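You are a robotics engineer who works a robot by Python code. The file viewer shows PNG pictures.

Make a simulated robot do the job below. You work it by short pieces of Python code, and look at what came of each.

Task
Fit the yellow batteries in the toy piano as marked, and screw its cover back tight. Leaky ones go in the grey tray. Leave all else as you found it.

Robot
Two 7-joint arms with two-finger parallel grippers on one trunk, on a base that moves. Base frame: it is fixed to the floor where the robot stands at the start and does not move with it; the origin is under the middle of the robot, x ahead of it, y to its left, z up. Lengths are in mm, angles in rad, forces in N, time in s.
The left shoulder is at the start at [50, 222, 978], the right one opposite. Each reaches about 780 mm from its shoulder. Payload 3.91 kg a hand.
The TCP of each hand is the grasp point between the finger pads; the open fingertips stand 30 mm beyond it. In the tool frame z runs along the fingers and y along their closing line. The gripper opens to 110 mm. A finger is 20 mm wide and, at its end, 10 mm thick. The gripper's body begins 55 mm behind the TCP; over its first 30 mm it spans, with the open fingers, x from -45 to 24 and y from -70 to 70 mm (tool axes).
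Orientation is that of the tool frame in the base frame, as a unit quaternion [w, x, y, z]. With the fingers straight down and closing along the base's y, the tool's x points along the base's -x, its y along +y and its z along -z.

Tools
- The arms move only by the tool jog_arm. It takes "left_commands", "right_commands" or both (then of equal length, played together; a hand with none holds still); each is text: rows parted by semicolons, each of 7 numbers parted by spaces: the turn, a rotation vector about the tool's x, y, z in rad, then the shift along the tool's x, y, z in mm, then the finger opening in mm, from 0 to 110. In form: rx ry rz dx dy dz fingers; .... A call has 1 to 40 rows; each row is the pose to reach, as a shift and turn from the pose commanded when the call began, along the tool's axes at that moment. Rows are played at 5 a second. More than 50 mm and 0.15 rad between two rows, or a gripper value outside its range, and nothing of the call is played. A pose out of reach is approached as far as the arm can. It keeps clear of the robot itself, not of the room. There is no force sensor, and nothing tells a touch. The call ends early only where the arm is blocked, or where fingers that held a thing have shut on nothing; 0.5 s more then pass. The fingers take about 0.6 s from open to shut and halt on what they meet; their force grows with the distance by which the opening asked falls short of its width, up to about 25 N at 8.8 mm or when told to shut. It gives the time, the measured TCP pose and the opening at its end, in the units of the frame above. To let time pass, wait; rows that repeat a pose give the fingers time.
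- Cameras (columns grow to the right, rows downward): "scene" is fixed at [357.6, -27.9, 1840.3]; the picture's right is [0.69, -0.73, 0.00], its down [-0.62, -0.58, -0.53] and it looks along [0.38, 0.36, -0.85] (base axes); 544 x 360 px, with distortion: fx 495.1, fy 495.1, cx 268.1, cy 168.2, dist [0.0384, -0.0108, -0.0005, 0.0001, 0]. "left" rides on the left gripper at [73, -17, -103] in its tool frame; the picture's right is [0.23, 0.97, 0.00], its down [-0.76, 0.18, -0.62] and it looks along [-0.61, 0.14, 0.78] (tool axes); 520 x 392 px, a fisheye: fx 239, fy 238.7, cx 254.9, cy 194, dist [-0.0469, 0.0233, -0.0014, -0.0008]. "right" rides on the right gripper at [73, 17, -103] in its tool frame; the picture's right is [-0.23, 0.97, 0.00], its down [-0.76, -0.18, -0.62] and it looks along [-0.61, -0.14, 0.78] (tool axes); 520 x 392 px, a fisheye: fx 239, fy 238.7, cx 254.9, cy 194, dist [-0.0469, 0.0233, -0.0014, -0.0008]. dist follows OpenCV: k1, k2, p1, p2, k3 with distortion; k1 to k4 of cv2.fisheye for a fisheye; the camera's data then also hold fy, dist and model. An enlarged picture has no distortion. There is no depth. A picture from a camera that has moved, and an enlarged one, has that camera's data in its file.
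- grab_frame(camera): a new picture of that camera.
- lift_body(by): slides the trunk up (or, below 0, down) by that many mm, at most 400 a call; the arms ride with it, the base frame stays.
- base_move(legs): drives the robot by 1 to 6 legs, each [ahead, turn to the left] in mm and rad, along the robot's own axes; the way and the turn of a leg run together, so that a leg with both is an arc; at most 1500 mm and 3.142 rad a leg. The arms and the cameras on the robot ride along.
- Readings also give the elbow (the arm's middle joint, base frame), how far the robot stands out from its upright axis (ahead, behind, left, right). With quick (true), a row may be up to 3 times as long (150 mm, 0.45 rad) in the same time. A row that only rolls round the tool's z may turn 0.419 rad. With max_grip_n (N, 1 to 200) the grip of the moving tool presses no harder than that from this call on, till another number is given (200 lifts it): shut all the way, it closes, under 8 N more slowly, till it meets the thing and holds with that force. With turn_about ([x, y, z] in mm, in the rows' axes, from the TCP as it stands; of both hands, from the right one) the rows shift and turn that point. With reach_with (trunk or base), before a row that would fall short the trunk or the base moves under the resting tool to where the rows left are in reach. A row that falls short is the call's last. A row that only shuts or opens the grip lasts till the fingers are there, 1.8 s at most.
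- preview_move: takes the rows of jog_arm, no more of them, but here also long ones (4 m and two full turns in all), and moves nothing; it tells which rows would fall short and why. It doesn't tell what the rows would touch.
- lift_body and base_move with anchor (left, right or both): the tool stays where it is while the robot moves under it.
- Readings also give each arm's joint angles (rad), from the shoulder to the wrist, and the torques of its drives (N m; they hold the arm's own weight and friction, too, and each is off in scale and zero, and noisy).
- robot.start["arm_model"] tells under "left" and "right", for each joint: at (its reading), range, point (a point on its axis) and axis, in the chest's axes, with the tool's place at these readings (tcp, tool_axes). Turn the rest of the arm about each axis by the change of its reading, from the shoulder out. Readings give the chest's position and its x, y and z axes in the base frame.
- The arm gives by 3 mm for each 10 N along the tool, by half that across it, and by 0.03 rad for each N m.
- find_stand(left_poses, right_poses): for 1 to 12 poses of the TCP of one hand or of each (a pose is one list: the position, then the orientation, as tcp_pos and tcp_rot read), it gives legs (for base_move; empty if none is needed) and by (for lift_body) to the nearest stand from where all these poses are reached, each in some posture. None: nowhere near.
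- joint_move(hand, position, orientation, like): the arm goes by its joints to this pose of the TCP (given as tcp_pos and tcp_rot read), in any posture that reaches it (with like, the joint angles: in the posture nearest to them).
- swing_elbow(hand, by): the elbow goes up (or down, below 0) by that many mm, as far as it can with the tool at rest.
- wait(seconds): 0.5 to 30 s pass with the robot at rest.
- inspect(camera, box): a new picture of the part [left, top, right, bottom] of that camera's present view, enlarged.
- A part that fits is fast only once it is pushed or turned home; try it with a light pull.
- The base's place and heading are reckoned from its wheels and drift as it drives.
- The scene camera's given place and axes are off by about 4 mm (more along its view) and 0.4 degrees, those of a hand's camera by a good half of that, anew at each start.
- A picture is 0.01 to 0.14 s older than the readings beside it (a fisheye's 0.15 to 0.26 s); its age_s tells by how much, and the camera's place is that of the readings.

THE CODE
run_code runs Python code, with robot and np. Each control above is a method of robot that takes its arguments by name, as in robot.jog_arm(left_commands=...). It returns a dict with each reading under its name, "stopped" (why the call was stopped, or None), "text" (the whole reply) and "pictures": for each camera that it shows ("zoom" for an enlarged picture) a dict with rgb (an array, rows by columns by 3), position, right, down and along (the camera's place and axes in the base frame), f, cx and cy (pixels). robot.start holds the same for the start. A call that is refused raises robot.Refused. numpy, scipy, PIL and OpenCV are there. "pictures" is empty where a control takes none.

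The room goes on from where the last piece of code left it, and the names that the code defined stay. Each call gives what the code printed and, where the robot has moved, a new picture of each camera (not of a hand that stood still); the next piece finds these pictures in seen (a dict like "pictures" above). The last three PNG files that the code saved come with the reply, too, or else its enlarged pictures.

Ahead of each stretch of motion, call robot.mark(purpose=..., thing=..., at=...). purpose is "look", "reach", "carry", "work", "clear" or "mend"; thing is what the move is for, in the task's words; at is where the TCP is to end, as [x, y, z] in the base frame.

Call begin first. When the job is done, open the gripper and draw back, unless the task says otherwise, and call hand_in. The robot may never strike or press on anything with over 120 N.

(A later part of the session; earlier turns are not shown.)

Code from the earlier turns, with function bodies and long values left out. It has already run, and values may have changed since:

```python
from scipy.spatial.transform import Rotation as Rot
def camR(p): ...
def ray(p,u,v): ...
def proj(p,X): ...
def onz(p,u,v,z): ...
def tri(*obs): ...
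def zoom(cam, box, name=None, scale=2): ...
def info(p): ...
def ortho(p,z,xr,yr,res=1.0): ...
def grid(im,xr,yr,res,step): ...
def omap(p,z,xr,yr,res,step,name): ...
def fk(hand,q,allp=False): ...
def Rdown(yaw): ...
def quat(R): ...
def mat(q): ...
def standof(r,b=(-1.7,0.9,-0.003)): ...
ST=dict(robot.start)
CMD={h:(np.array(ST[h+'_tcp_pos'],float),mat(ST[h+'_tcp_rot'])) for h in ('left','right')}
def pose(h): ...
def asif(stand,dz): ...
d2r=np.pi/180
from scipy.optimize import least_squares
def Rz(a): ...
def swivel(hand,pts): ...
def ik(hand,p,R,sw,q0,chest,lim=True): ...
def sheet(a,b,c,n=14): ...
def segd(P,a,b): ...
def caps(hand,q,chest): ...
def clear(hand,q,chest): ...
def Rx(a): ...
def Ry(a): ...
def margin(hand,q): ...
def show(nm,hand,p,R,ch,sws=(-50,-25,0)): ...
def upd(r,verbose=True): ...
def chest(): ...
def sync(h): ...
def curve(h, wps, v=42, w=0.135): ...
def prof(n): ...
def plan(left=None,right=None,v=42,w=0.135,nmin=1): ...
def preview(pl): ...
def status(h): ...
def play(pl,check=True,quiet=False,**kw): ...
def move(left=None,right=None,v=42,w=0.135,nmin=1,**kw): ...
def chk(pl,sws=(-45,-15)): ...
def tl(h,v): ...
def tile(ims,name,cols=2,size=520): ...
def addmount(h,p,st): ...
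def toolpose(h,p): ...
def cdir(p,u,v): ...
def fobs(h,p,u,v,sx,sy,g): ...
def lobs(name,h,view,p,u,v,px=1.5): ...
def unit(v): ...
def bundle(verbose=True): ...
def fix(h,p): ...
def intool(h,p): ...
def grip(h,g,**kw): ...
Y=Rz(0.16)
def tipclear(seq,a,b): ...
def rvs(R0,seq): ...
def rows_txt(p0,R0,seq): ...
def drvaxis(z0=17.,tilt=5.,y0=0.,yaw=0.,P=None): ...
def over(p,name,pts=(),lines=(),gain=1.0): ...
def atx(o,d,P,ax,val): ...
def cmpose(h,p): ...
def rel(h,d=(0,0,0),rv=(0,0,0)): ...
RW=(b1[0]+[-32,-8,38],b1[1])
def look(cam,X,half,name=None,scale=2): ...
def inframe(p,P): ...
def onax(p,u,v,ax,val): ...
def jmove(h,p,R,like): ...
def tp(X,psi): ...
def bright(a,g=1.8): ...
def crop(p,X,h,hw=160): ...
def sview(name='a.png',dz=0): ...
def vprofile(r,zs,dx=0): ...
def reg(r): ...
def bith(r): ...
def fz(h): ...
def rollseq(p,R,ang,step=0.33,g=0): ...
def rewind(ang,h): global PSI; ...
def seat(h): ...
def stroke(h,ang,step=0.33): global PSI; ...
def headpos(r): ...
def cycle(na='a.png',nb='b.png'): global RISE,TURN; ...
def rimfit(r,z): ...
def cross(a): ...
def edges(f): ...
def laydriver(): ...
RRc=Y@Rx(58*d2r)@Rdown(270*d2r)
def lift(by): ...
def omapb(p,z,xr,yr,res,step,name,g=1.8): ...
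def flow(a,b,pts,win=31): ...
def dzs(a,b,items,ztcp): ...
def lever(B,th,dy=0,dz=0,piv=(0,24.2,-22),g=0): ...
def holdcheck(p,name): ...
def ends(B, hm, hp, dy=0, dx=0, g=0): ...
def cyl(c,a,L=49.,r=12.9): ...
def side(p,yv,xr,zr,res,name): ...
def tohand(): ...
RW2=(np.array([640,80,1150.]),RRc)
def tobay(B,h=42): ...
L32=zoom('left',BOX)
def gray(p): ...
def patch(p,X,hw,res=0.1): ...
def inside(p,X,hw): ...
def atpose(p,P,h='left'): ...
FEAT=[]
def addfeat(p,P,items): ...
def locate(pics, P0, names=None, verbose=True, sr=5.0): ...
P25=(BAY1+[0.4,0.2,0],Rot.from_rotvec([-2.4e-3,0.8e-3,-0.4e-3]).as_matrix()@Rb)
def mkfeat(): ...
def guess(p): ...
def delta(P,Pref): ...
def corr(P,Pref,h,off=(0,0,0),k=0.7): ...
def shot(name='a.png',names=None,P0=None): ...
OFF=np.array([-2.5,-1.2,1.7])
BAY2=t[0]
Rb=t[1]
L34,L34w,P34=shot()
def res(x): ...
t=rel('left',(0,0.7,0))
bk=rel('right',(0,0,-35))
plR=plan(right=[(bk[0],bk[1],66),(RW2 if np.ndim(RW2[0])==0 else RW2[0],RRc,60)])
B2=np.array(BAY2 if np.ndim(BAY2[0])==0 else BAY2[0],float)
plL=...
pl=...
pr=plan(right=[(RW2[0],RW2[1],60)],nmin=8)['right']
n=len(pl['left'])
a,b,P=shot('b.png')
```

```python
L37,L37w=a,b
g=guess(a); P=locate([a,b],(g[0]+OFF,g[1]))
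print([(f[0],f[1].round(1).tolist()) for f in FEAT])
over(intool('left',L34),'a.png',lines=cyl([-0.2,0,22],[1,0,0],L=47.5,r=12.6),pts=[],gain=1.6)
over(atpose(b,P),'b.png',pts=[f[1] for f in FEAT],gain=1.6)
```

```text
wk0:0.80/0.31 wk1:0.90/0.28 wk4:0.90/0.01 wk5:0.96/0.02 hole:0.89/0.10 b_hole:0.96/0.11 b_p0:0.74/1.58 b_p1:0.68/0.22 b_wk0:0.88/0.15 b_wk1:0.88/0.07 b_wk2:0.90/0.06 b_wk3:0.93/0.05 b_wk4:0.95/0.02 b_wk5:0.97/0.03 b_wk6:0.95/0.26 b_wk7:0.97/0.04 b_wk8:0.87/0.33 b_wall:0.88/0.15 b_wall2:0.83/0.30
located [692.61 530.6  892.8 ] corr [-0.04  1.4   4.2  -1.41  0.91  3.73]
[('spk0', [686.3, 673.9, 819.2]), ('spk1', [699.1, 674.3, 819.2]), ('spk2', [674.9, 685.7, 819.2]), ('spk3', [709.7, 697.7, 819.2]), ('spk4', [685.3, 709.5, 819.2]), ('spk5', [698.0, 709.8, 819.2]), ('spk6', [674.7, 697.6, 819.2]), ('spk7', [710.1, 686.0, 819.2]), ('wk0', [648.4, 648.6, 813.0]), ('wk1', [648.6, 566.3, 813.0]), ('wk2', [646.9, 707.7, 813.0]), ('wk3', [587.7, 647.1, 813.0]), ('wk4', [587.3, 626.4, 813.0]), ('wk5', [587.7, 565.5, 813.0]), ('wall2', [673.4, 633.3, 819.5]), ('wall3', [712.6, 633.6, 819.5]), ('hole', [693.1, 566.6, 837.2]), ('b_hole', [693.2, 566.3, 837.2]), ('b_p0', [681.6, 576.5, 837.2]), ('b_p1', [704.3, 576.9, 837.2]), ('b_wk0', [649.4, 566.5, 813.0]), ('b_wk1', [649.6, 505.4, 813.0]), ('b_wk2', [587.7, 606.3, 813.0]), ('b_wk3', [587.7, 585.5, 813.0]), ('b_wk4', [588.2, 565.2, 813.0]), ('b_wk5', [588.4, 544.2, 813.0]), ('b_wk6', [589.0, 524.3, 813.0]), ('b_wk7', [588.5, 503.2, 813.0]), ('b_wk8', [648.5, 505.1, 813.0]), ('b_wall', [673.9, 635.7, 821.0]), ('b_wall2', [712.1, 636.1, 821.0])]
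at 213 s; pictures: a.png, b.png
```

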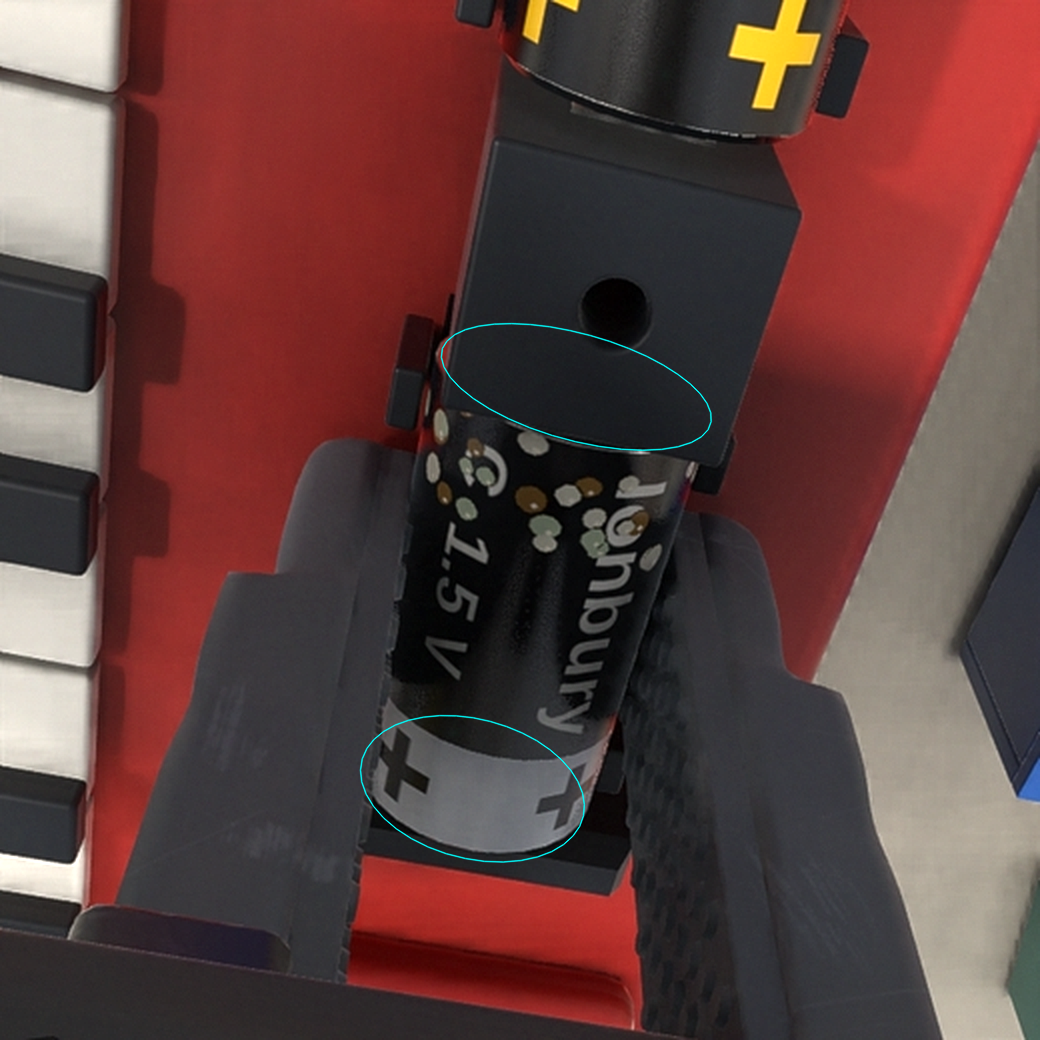

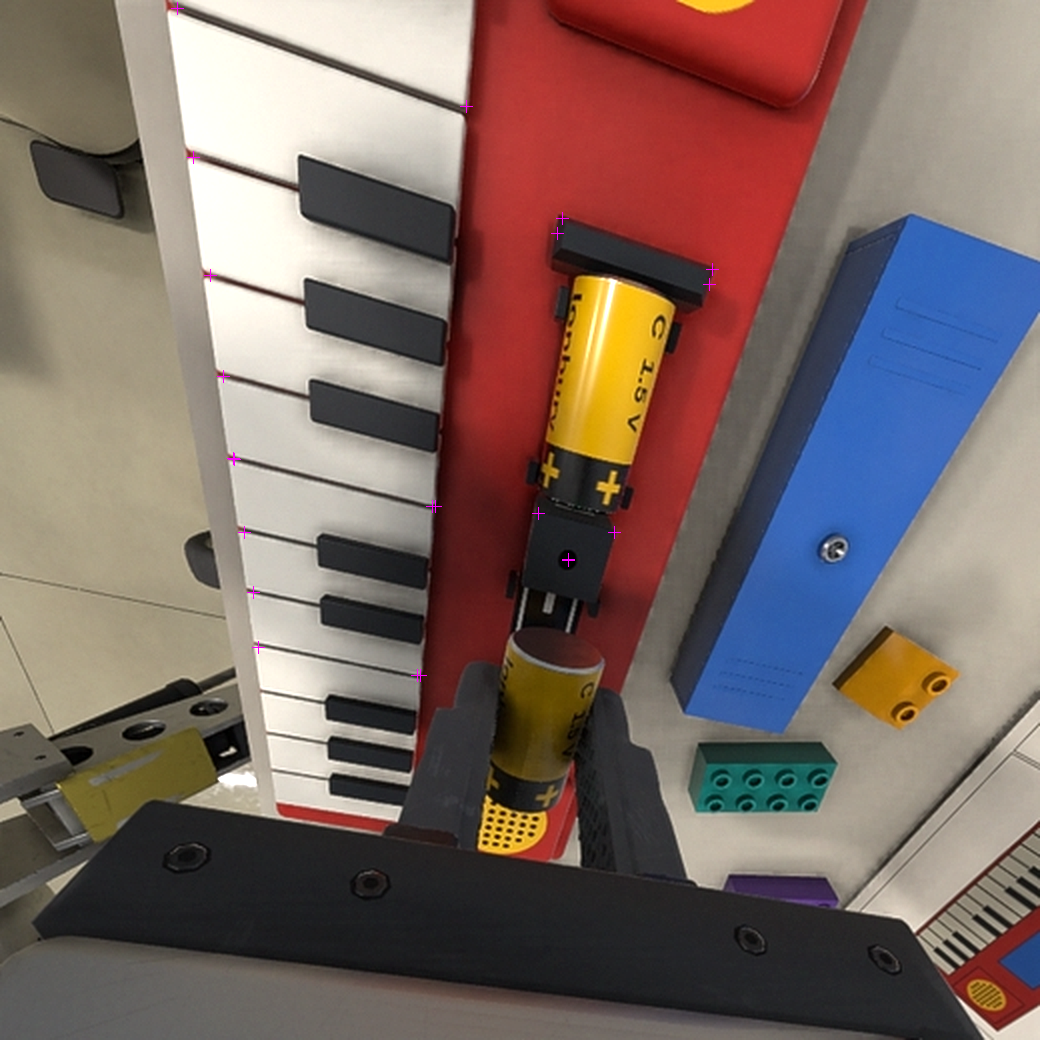

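```python
over(atpose(L34w,P34),'a.png',pts=[f[1] for f in FEAT],gain=1.6)
over(atpose(L34,P34),'b.png',pts=[f[1] for f in FEAT],gain=1.6)
over(atpose(L37,P),'c.png',pts=[f[1] for f in FEAT],gain=1.6)
print(toolpose('left',L34)[0],toolpose('left',L37)[0],pose('left')[0],guess(L37)[0])
print(locate([L34,L34w],P34))
```

```text
[696.05 533.16 845.48] [695.29 530.31 887.41] [695.  530.5 886.4] [695.15 530.4  886.9 ]
wk1:0.92/0.01 wk5:0.96/0.08 hole:0.90/0.02 b_hole:1.00/0.02 b_p0:0.99/0.08 b_p1:0.99/0.01 b_wk0:0.93/0.01 b_wk1:0.99/0.03 b_wk2:1.00/0.03 b_wk3:1.00/0.03 b_wk4:1.00/0.03 b_wk5:1.00/0.03 b_wk6:1.00/0.03 b_wk7:0.98/0.06 b_wk8:0.90/0.07 b_wall:0.96/0.01 b_wall2:0.96/0.01
located [693.46 531.04 845.1 ] corr [-0.01  0.02  0.01 -0.48  0.07 -0.23]
(array([693.46, 531.04, 845.1 ]), array([[-0.,  1., -0.],
       [ 1.,  0., -0.],
       [-0., -0., -1.]]))
at 213 s; pictures: a.png, b.png, c.png
```

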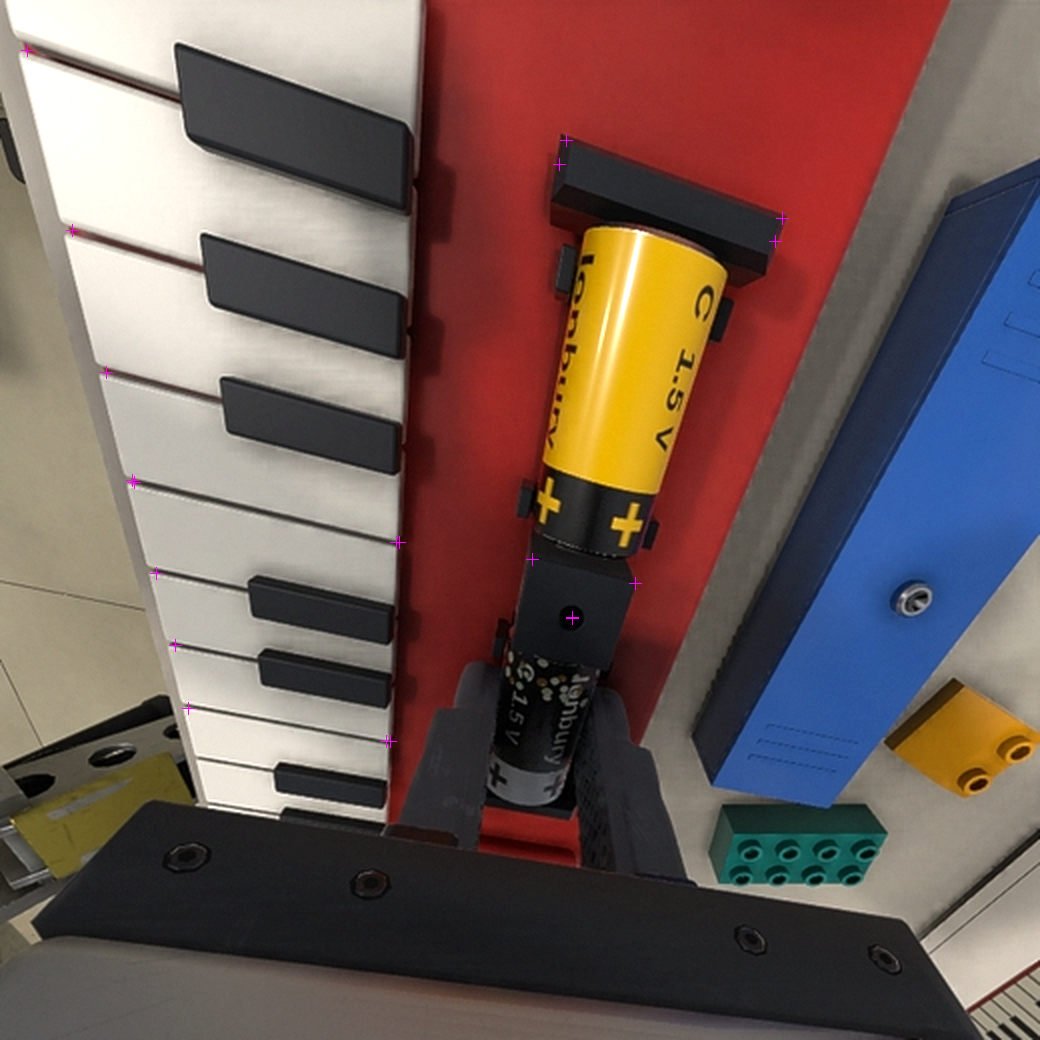

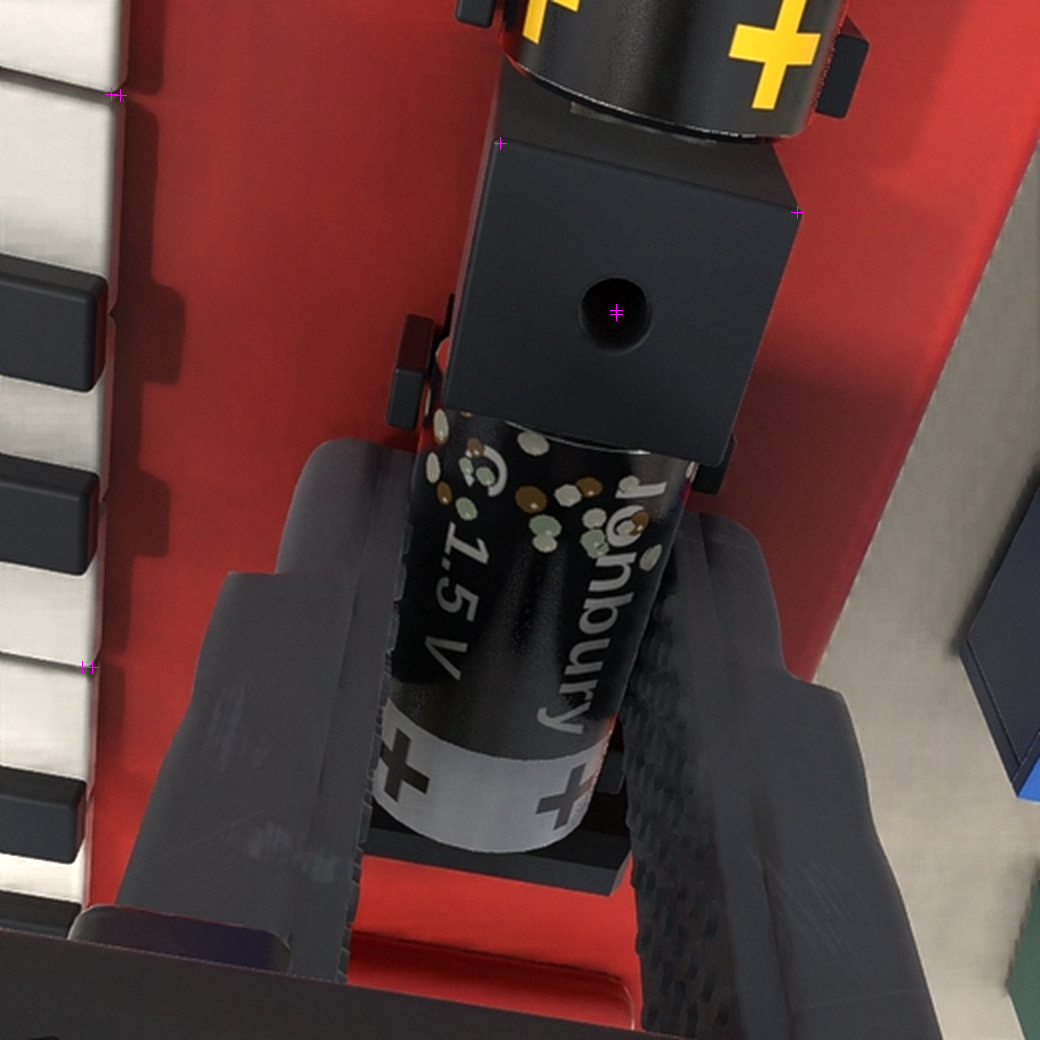

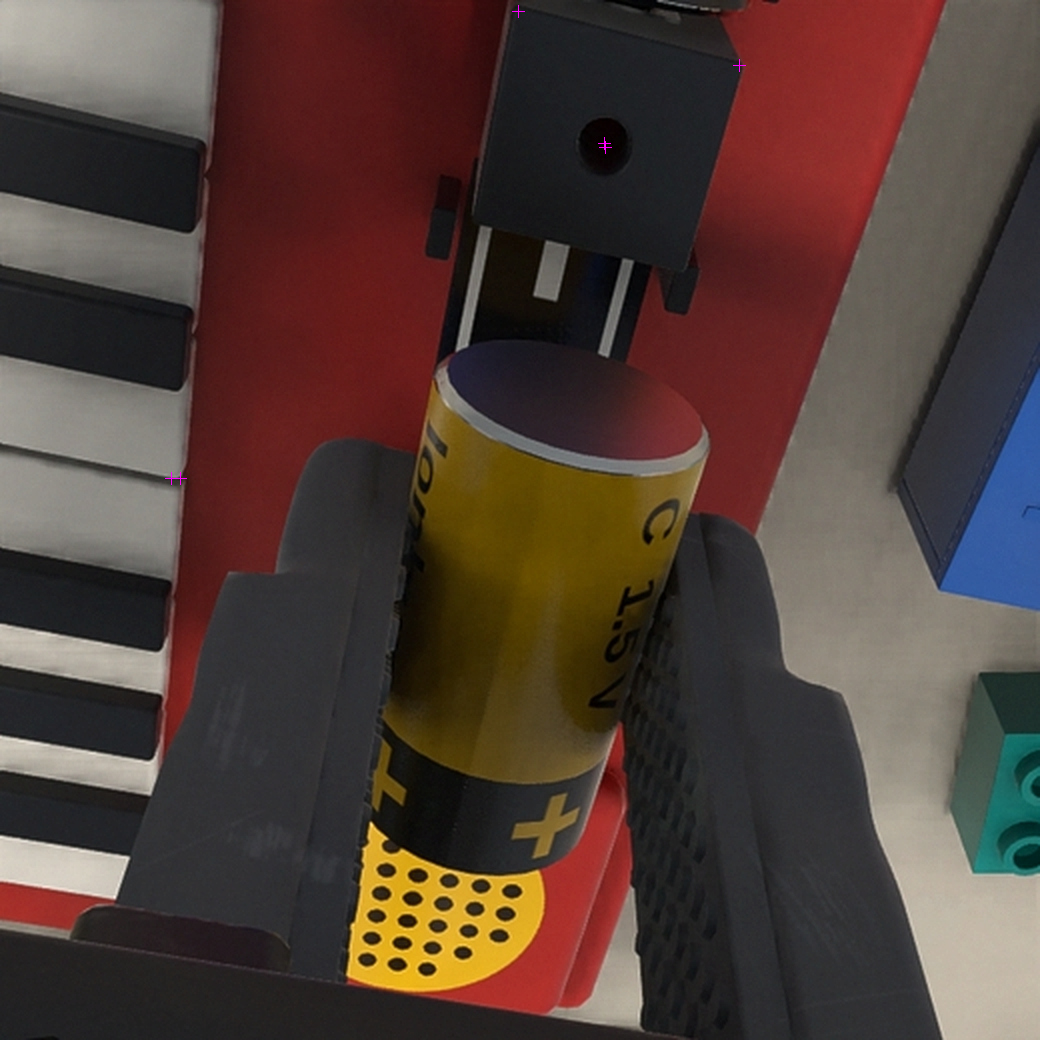

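```python
print({k:v for k,v in L37.items() if k not in('rgb',)})
a,b,P=shot('b.png'); print(delta(P,P34), a.get('age_s'))
r=robot.grab_frame(camera='left'); print(r['text'][:300], r['time_s'] if 'time_s' in r else None)
```

```text
{'position': array([677.9, 602.8, 990.7]), 'right': array([0.97, 0.23, 0.  ]), 'down': array([ 0.18, -0.76,  0.62]), 'along': array([ 0.14, -0.6 , -0.78]), 'f': 1450.4, 'cx': 541.9, 'cy': 795.7, 'age_s': 0.232}
located [692.64 530.6  892.8 ] corr [-0.01  1.39  4.19 -1.31  1.14  3.78]
(array([  0.83,   0.43, -47.71]), array([-5.77,  4.65,  1.04])) 0.232
taken None
at 213 s; pictures: b.png
```

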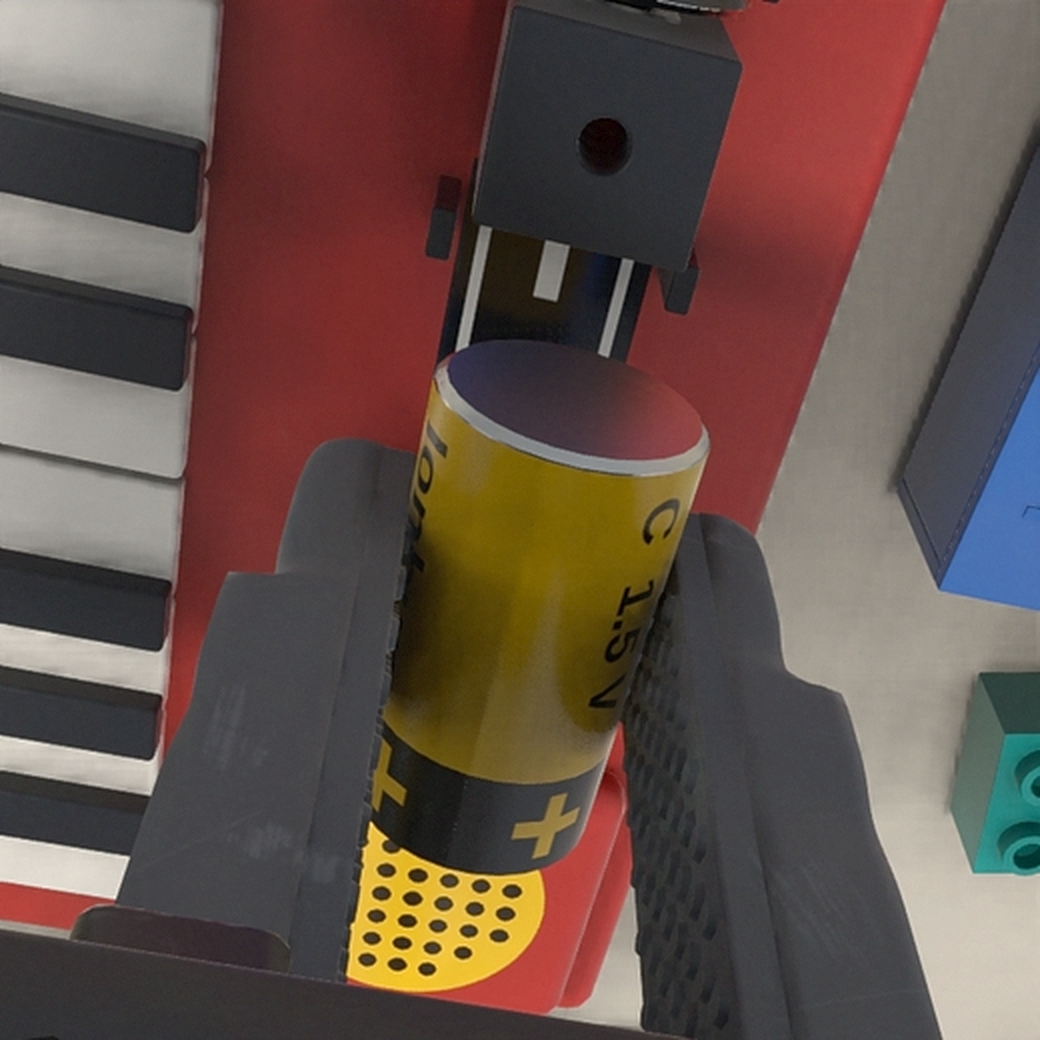

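```python
r=robot.wait(seconds=0.5); upd(r,False); status('left')
a,b,P=shot('b.png'); print(delta(P,P34), a.get('age_s'))
```

```text
left t 213.6 p [694.6 530.6 886.7] err [-0.1  -0.83  0.93] rot err mrad [ 2.8 -2.8 -0.9] grip 24.4 q [-0.91  2.04  0.62  1.82  1.78 -1.19 -1.19] sw 25 tq [9.18, 4.74, 5.53, -0.9, 0.02, -0.06, 0.05] chest z 1103.9
located [691.92 530.08 887.57] corr [-0.36  0.78 -1.28 -0.35  0.23  3.62]
(array([  1.55,   0.95, -42.48]), array([-6.62,  5.19,  0.91])) 0.212
at 214 s; pictures: scene, b.png
```

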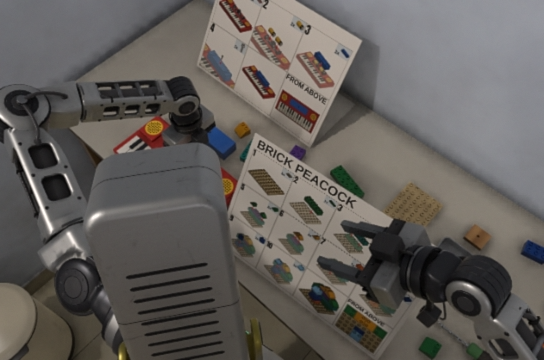

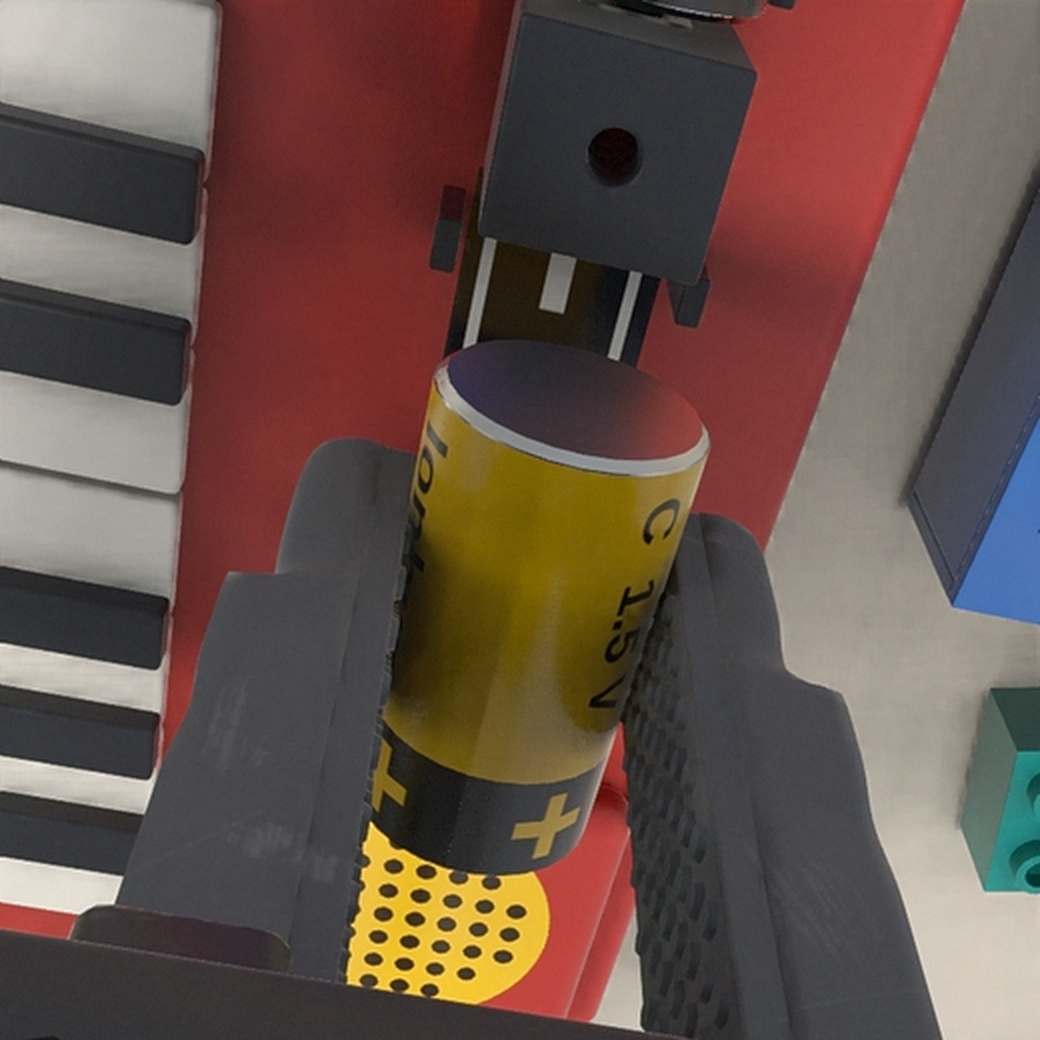

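```python
from scipy.ndimage import map_coordinates, gaussian_filter
def cellfit(pic,x0,circles,free,verbose=True):
    q=intool('left',pic); im=np.stack([gaussian_filter(pic['rgb'][...,k].astype(float),1.2) for k in range(3)],-1)
    def pts(x,c):
        s,rad,t0,t1,wv=c; t=np.linspace(t0,t1,40)*d2r
        R=Rot.from_rotvec([0,x[3],x[4]]).as_matrix()
        return x[:3]+np.c_[np.full(40,s),rad*np.sin(t),-rad*np.cos(t)]@R.T
    x=np.array(x0,float)
    for it,sr in enumerate((7,4,3)):
        E=[]
        for c in circles:
            uv=proj(q,pts(x,c)); tg=np.gradient(uv,axis=0); n=np.c_[-tg[:,1],tg[:,0]]; n/=np.linalg.norm(n,axis=1)[:,None]
            s=np.arange(-sr,sr+.01,0.2); S=uv[:,None]+n[:,None]*s[None,:,None]
            pr=np.stack([map_coordinates(im[...,k],[S[...,1],S[...,0]],order=3) for k in range(3)],-1)
            g=np.gradient(pr,axis=1); m=np.linalg.norm(g,axis=2) if c[4] is None else g@np.array(c[4],float)
            E.append((uv+n*s[m.argmax(1)][:,None],n))
        def res(z):
            y=x.copy(); y[free]=z
            return np.concatenate([((proj(q,pts(y,c))-e)*n).sum(1) for c,(e,n) in zip(circles,E)])
        r=least_squares(res,x[free],loss='soft_l1',f_scale=0.5); x[free]=r.x
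    if verbose: print(x.round(3).tolist(),[round(float(np.median(np.abs(v))),2) for v in r.fun.reshape(-1,40)],[round(float(np.median(v)),2) for v in r.fun.reshape(-1,40)])
    return x,[pts(x,c) for c in circles]
C=[(22.9,12.65,-80,70,(0.5,0.5,-1)),(-12.3,12.65,-50,55,(-1,-1,0)),(23.7,12.1,110,250,None),(23.7,12.1,-70,70,None)]
x1,l1=cellfit(L32,[-0.2,0,22,0,0],C,[0,1,2,3,4])
x2,l2=cellfit(a,[-0.7,0,20.8,0,0],C,[0,1,2,3,4])
over(intool('left',L32),'a.png',lines=l1,gain=1.6); over(intool('left',a),'b.png',lines=l2,gain=1.6)
```

```text
[-0.819, 0.276, 24.085, 0.02, -0.002] [2.99, 0.4, 0.2, 1.59] [-2.99, 0.2, 0.01, 1.59]
[-1.967, 0.303, 23.222, 0.003, -0.0] [3.0, 0.43, 0.2, 1.39] [-3.0, 0.16, -0.01, 1.39]
at 214 s; pictures: a.png, b.png
```

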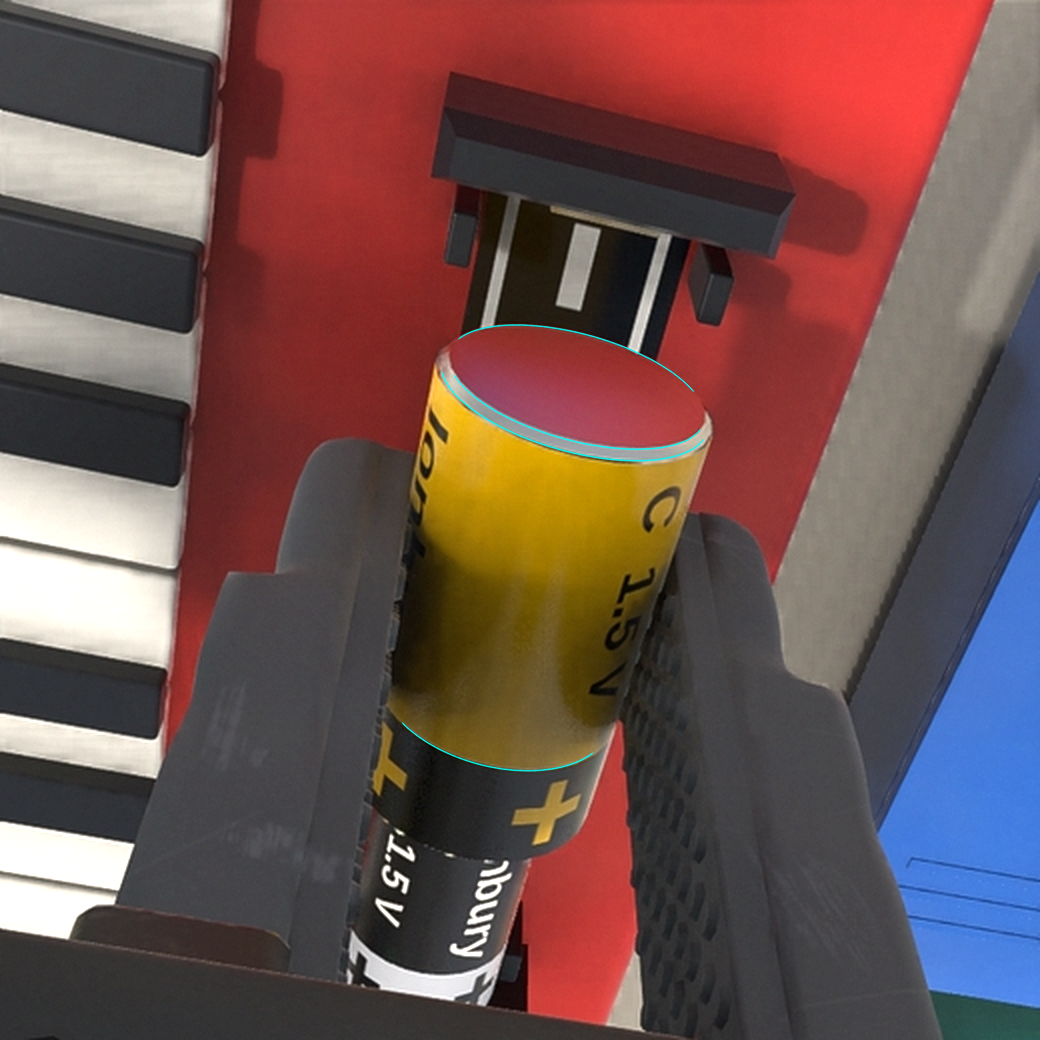

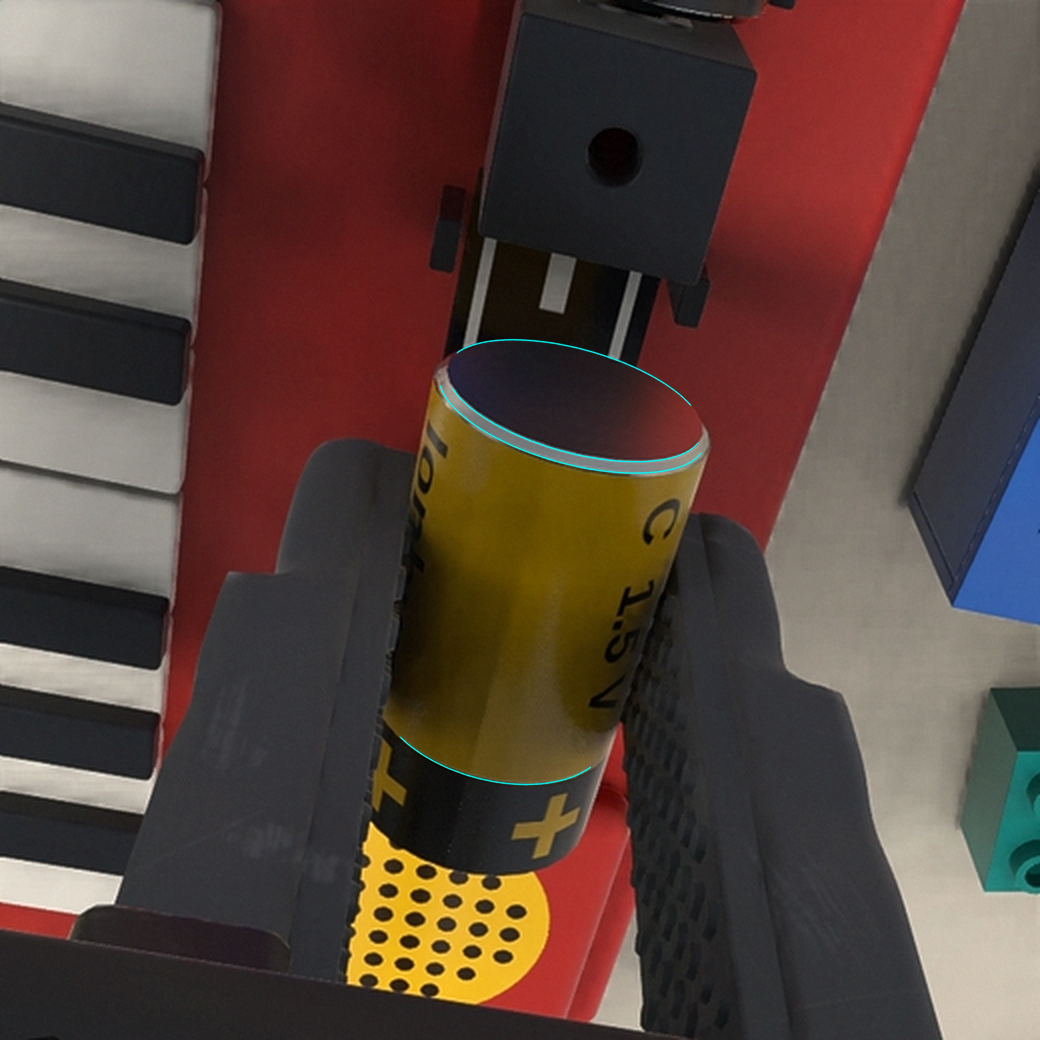

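```python
def slow(h,t,g,fr=(0.3,0.62,0.86,0.97,1.0)):
    p,R=CMD[h]; rv=Rot.from_matrix(t[1]@R.T).as_rotvec()
    out=[]
    for s in fr:
        s2=min(1,s*1.7); d=(t[0]-p)*[s2,s2,s]
        out.append((p+d,Rot.from_rotvec(rv*s2).as_matrix()@R,g))
    return out
t=corr(P,P34,15,(0,0.2,0))
play({'left':slow('left',t,0)}); print(fz('left'))
a,b,P=shot('b.png'); print(delta(P,P34))
x2,l2=cellfit(a,x2,C[:2]+C[3:],[0,2])
```

```text
left t 214.8 p [697.4 532.5 857.8] err [ 1.15 -0.08 -0.49] rot err mrad [ 3.2  0.6 -0.4] grip 24.4 q [-0.95  2.1   0.55  1.78  1.81 -1.07 -1.21] sw 31 tq [9.61, 5.22, 5.39, -0.83, -0.06, 0.02, 0.07] chest z 1103.7
25.2
located [694.18 532.1  859.87] corr [-1.22  1.03  0.37 -0.31 -0.5   1.05]
(array([ -0.7 ,  -1.08, -14.78]), array([-1.59, -1.67,  0.93]))
[-1.859, 0.303, 23.076, 0.003, -0.0] [3.01, 0.41, 0.99] [-3.01, 0.19, 0.99]
at 215 s; pictures: scene, left, b.png
```

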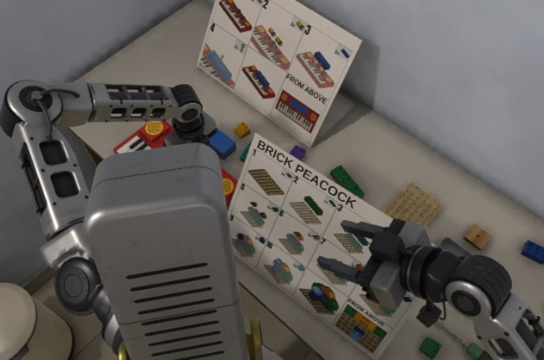

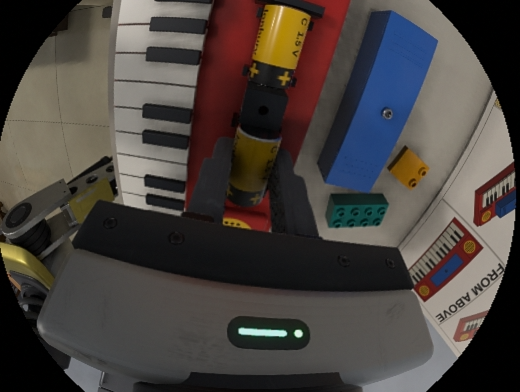

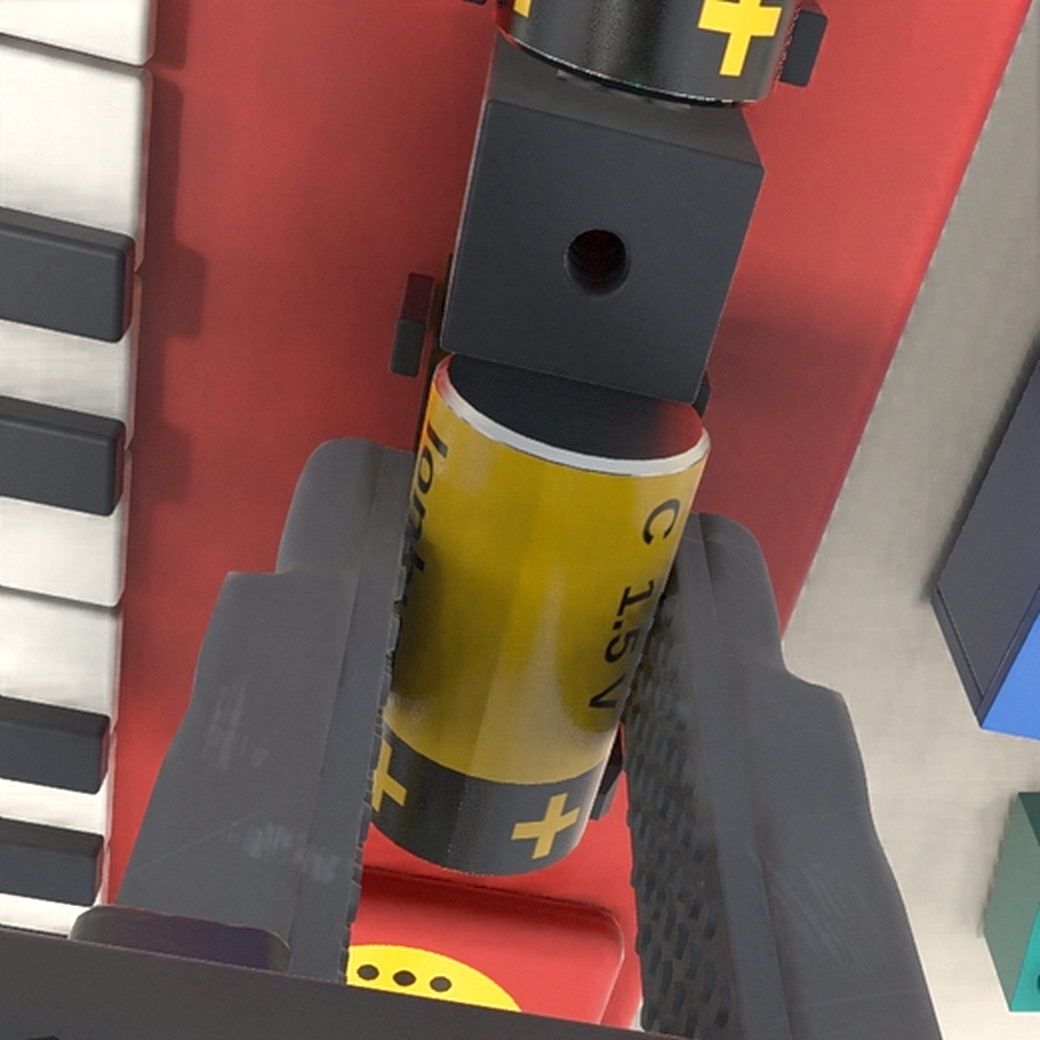

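```python
t=corr(P,P34,2.0,(0.2,1.2,0))
play({'left':slow('left',t,0)}); print(fz('left'))
a,b,P=shot('b.png'); print(delta(P,P34))
x3,l2=cellfit(a,x2,C[:2],[0,2])
```

```text
left t 216.0 p [696.6 534.5 845.5] err [ 0.85  1.8  -0.  ] rot err mrad [-1.3 -1.1  0.1] grip 24.4 q [-0.94  2.14  0.47  1.77  1.84 -0.99 -1.22] sw 35 tq [8.23, 5.56, 5.43, -0.73, 0.31, 0.8, 0.11] chest z 1103.2
23.4
located [693.87 532.27 847.48] corr [-0.34  0.31 -0.61  2.28  0.84  0.75]
(array([-0.4 , -1.25, -2.39]), array([0.15, 0.28, 0.9 ]))
[-2.692, 0.303, 24.12, 0.003, -0.0] [0.86, 0.62] [-0.55, 0.22]
at 216 s; pictures: scene, left, b.png
```

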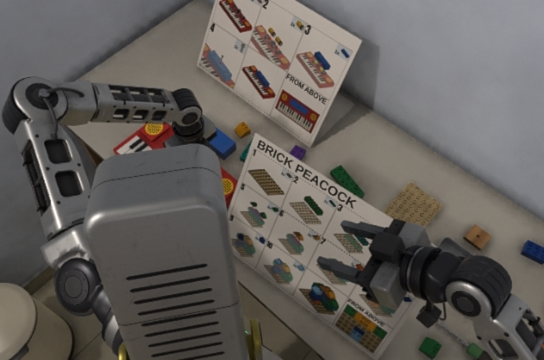

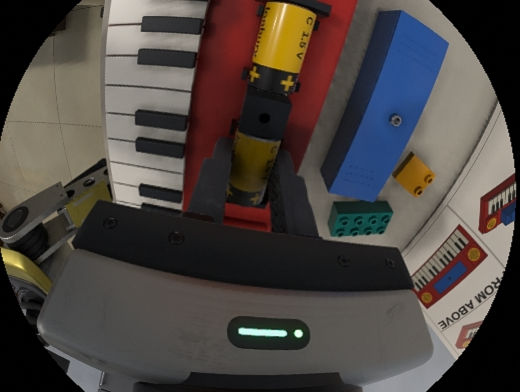

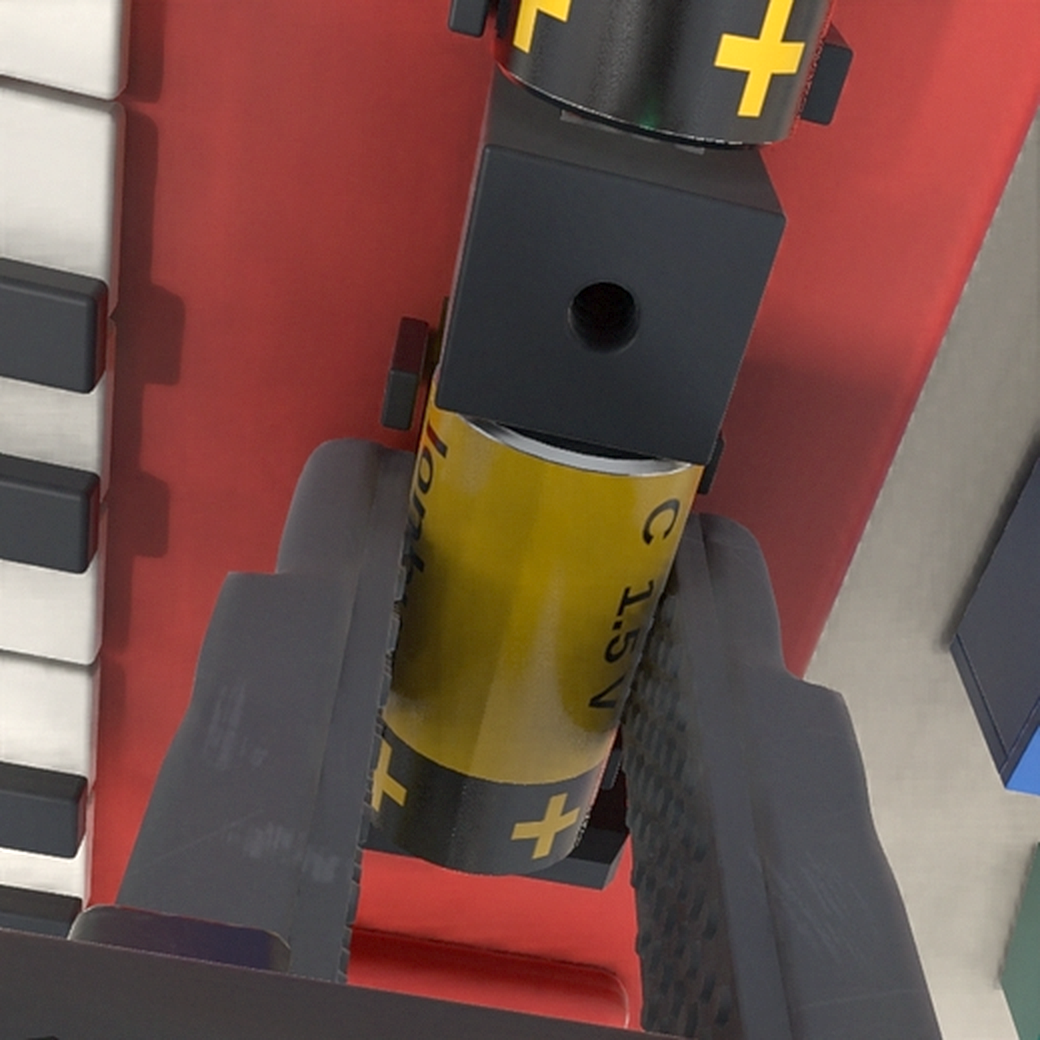

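```python
L38=a
t=corr(P,P34,-1.7-5.5,(0.1,1.3,0))
robot.mark(purpose="work",thing="second yellow battery",at=t[0].tolist())
play({'left':slow('left',t,0,(0.25,0.5,0.75,0.95,1.0))}); print(fz('left'))
a,b,P=shot('b.png'); print(delta(P,P34))
tile([bright(L34['rgb'],1.8),bright(a['rgb'],1.8)],'a.png')
```

```text
left t 217.1 p [697.1 532.6 841.3] err [ 1.65 -0.15  5.39] rot err mrad [ 5.6 -2.7 -2.3] grip 24.4 q [-0.95  2.15  0.47  1.77  1.83 -0.98 -1.21] sw 35 tq [6.35, 4.07, 3.44, -0.07, 0.24, 1.25, 0.03] chest z 1102.6
16.9
located [693.73 532.06 841.96] corr [-0.2   1.25 -1.11 -0.37  0.84  1.3 ]
(array([-0.26, -1.03,  3.12]), array([-3.1 ,  1.46,  0.8 ]))
at 217 s; pictures: scene, left, b.png, a.png
```

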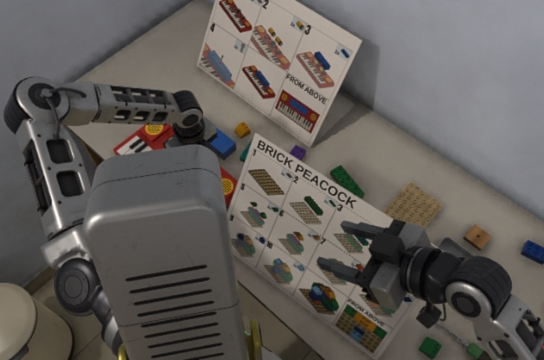

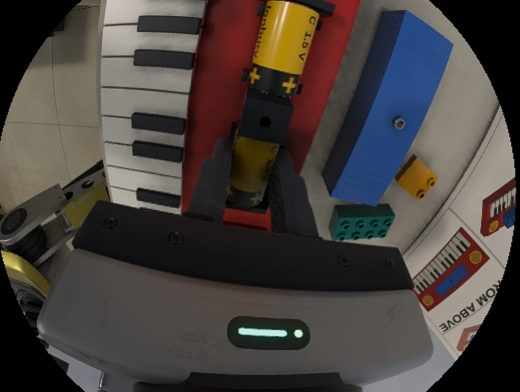

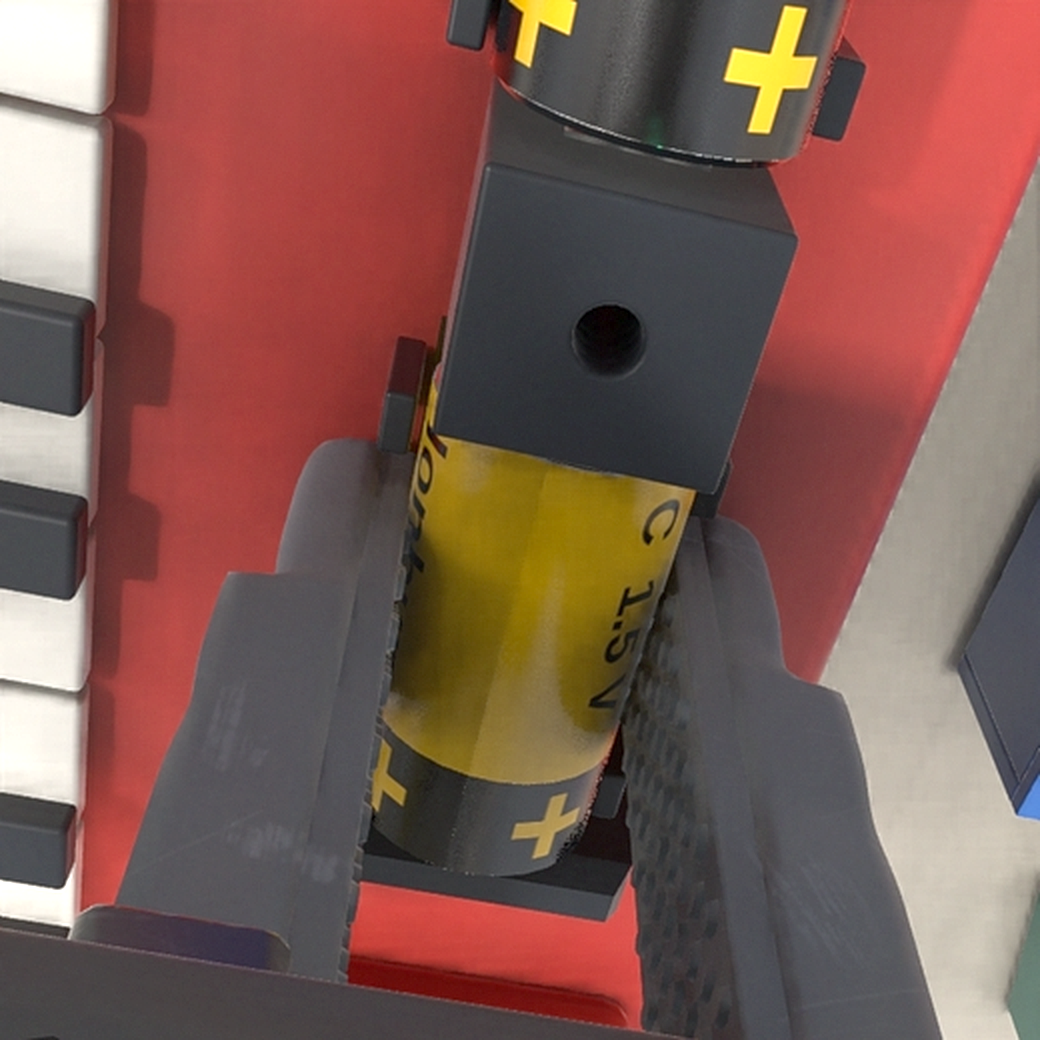

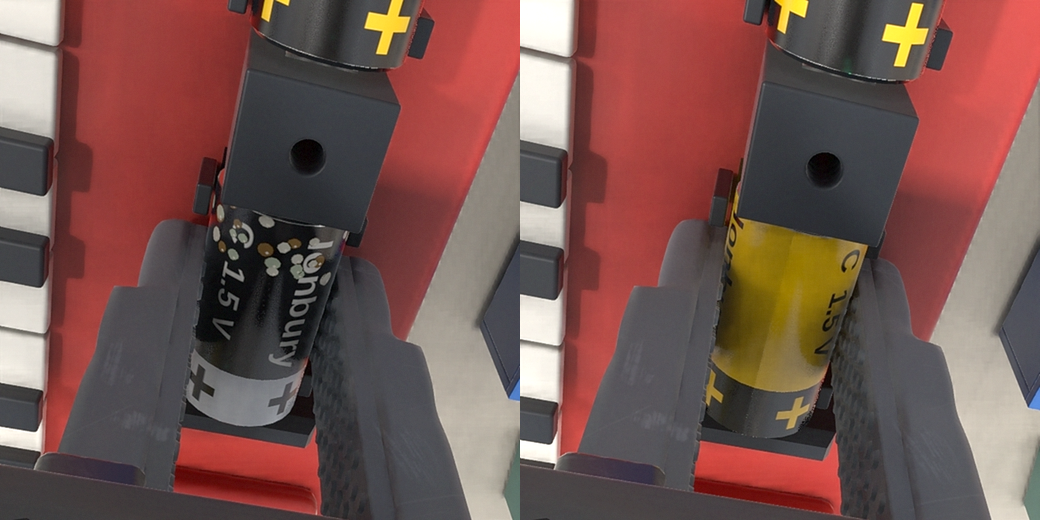

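```python
P39=P
p,R=CMD['left']
play({'left':[(p+[0,0,h],R,0) for h in (3,5.5,7,7.4,7.5)]}); print(fz('left'))
a,b,P=shot('b.png'); print(delta(P,P39))
```

```text
left t 218.4 p [697.1 532.6 841.4] err [ 1.65 -0.15 -2.01] rot err mrad [ 2.8 -2.7 -2.3] grip 24.4 q [-0.95  2.15  0.47  1.78  1.83 -0.98 -1.21] sw 35 tq [10.21, 4.72, 5.92, -0.04, 0.56, 0.35, 0.06] chest z 1102.3
27.0
located [693.72 532.19 842.09] corr [-0.21  1.33 -1.1   0.68  1.39  1.26]
(array([ 0.01, -0.13, -0.12]), array([ 1.26, -0.58,  0.59]))
at 218 s; pictures: scene, b.png
```

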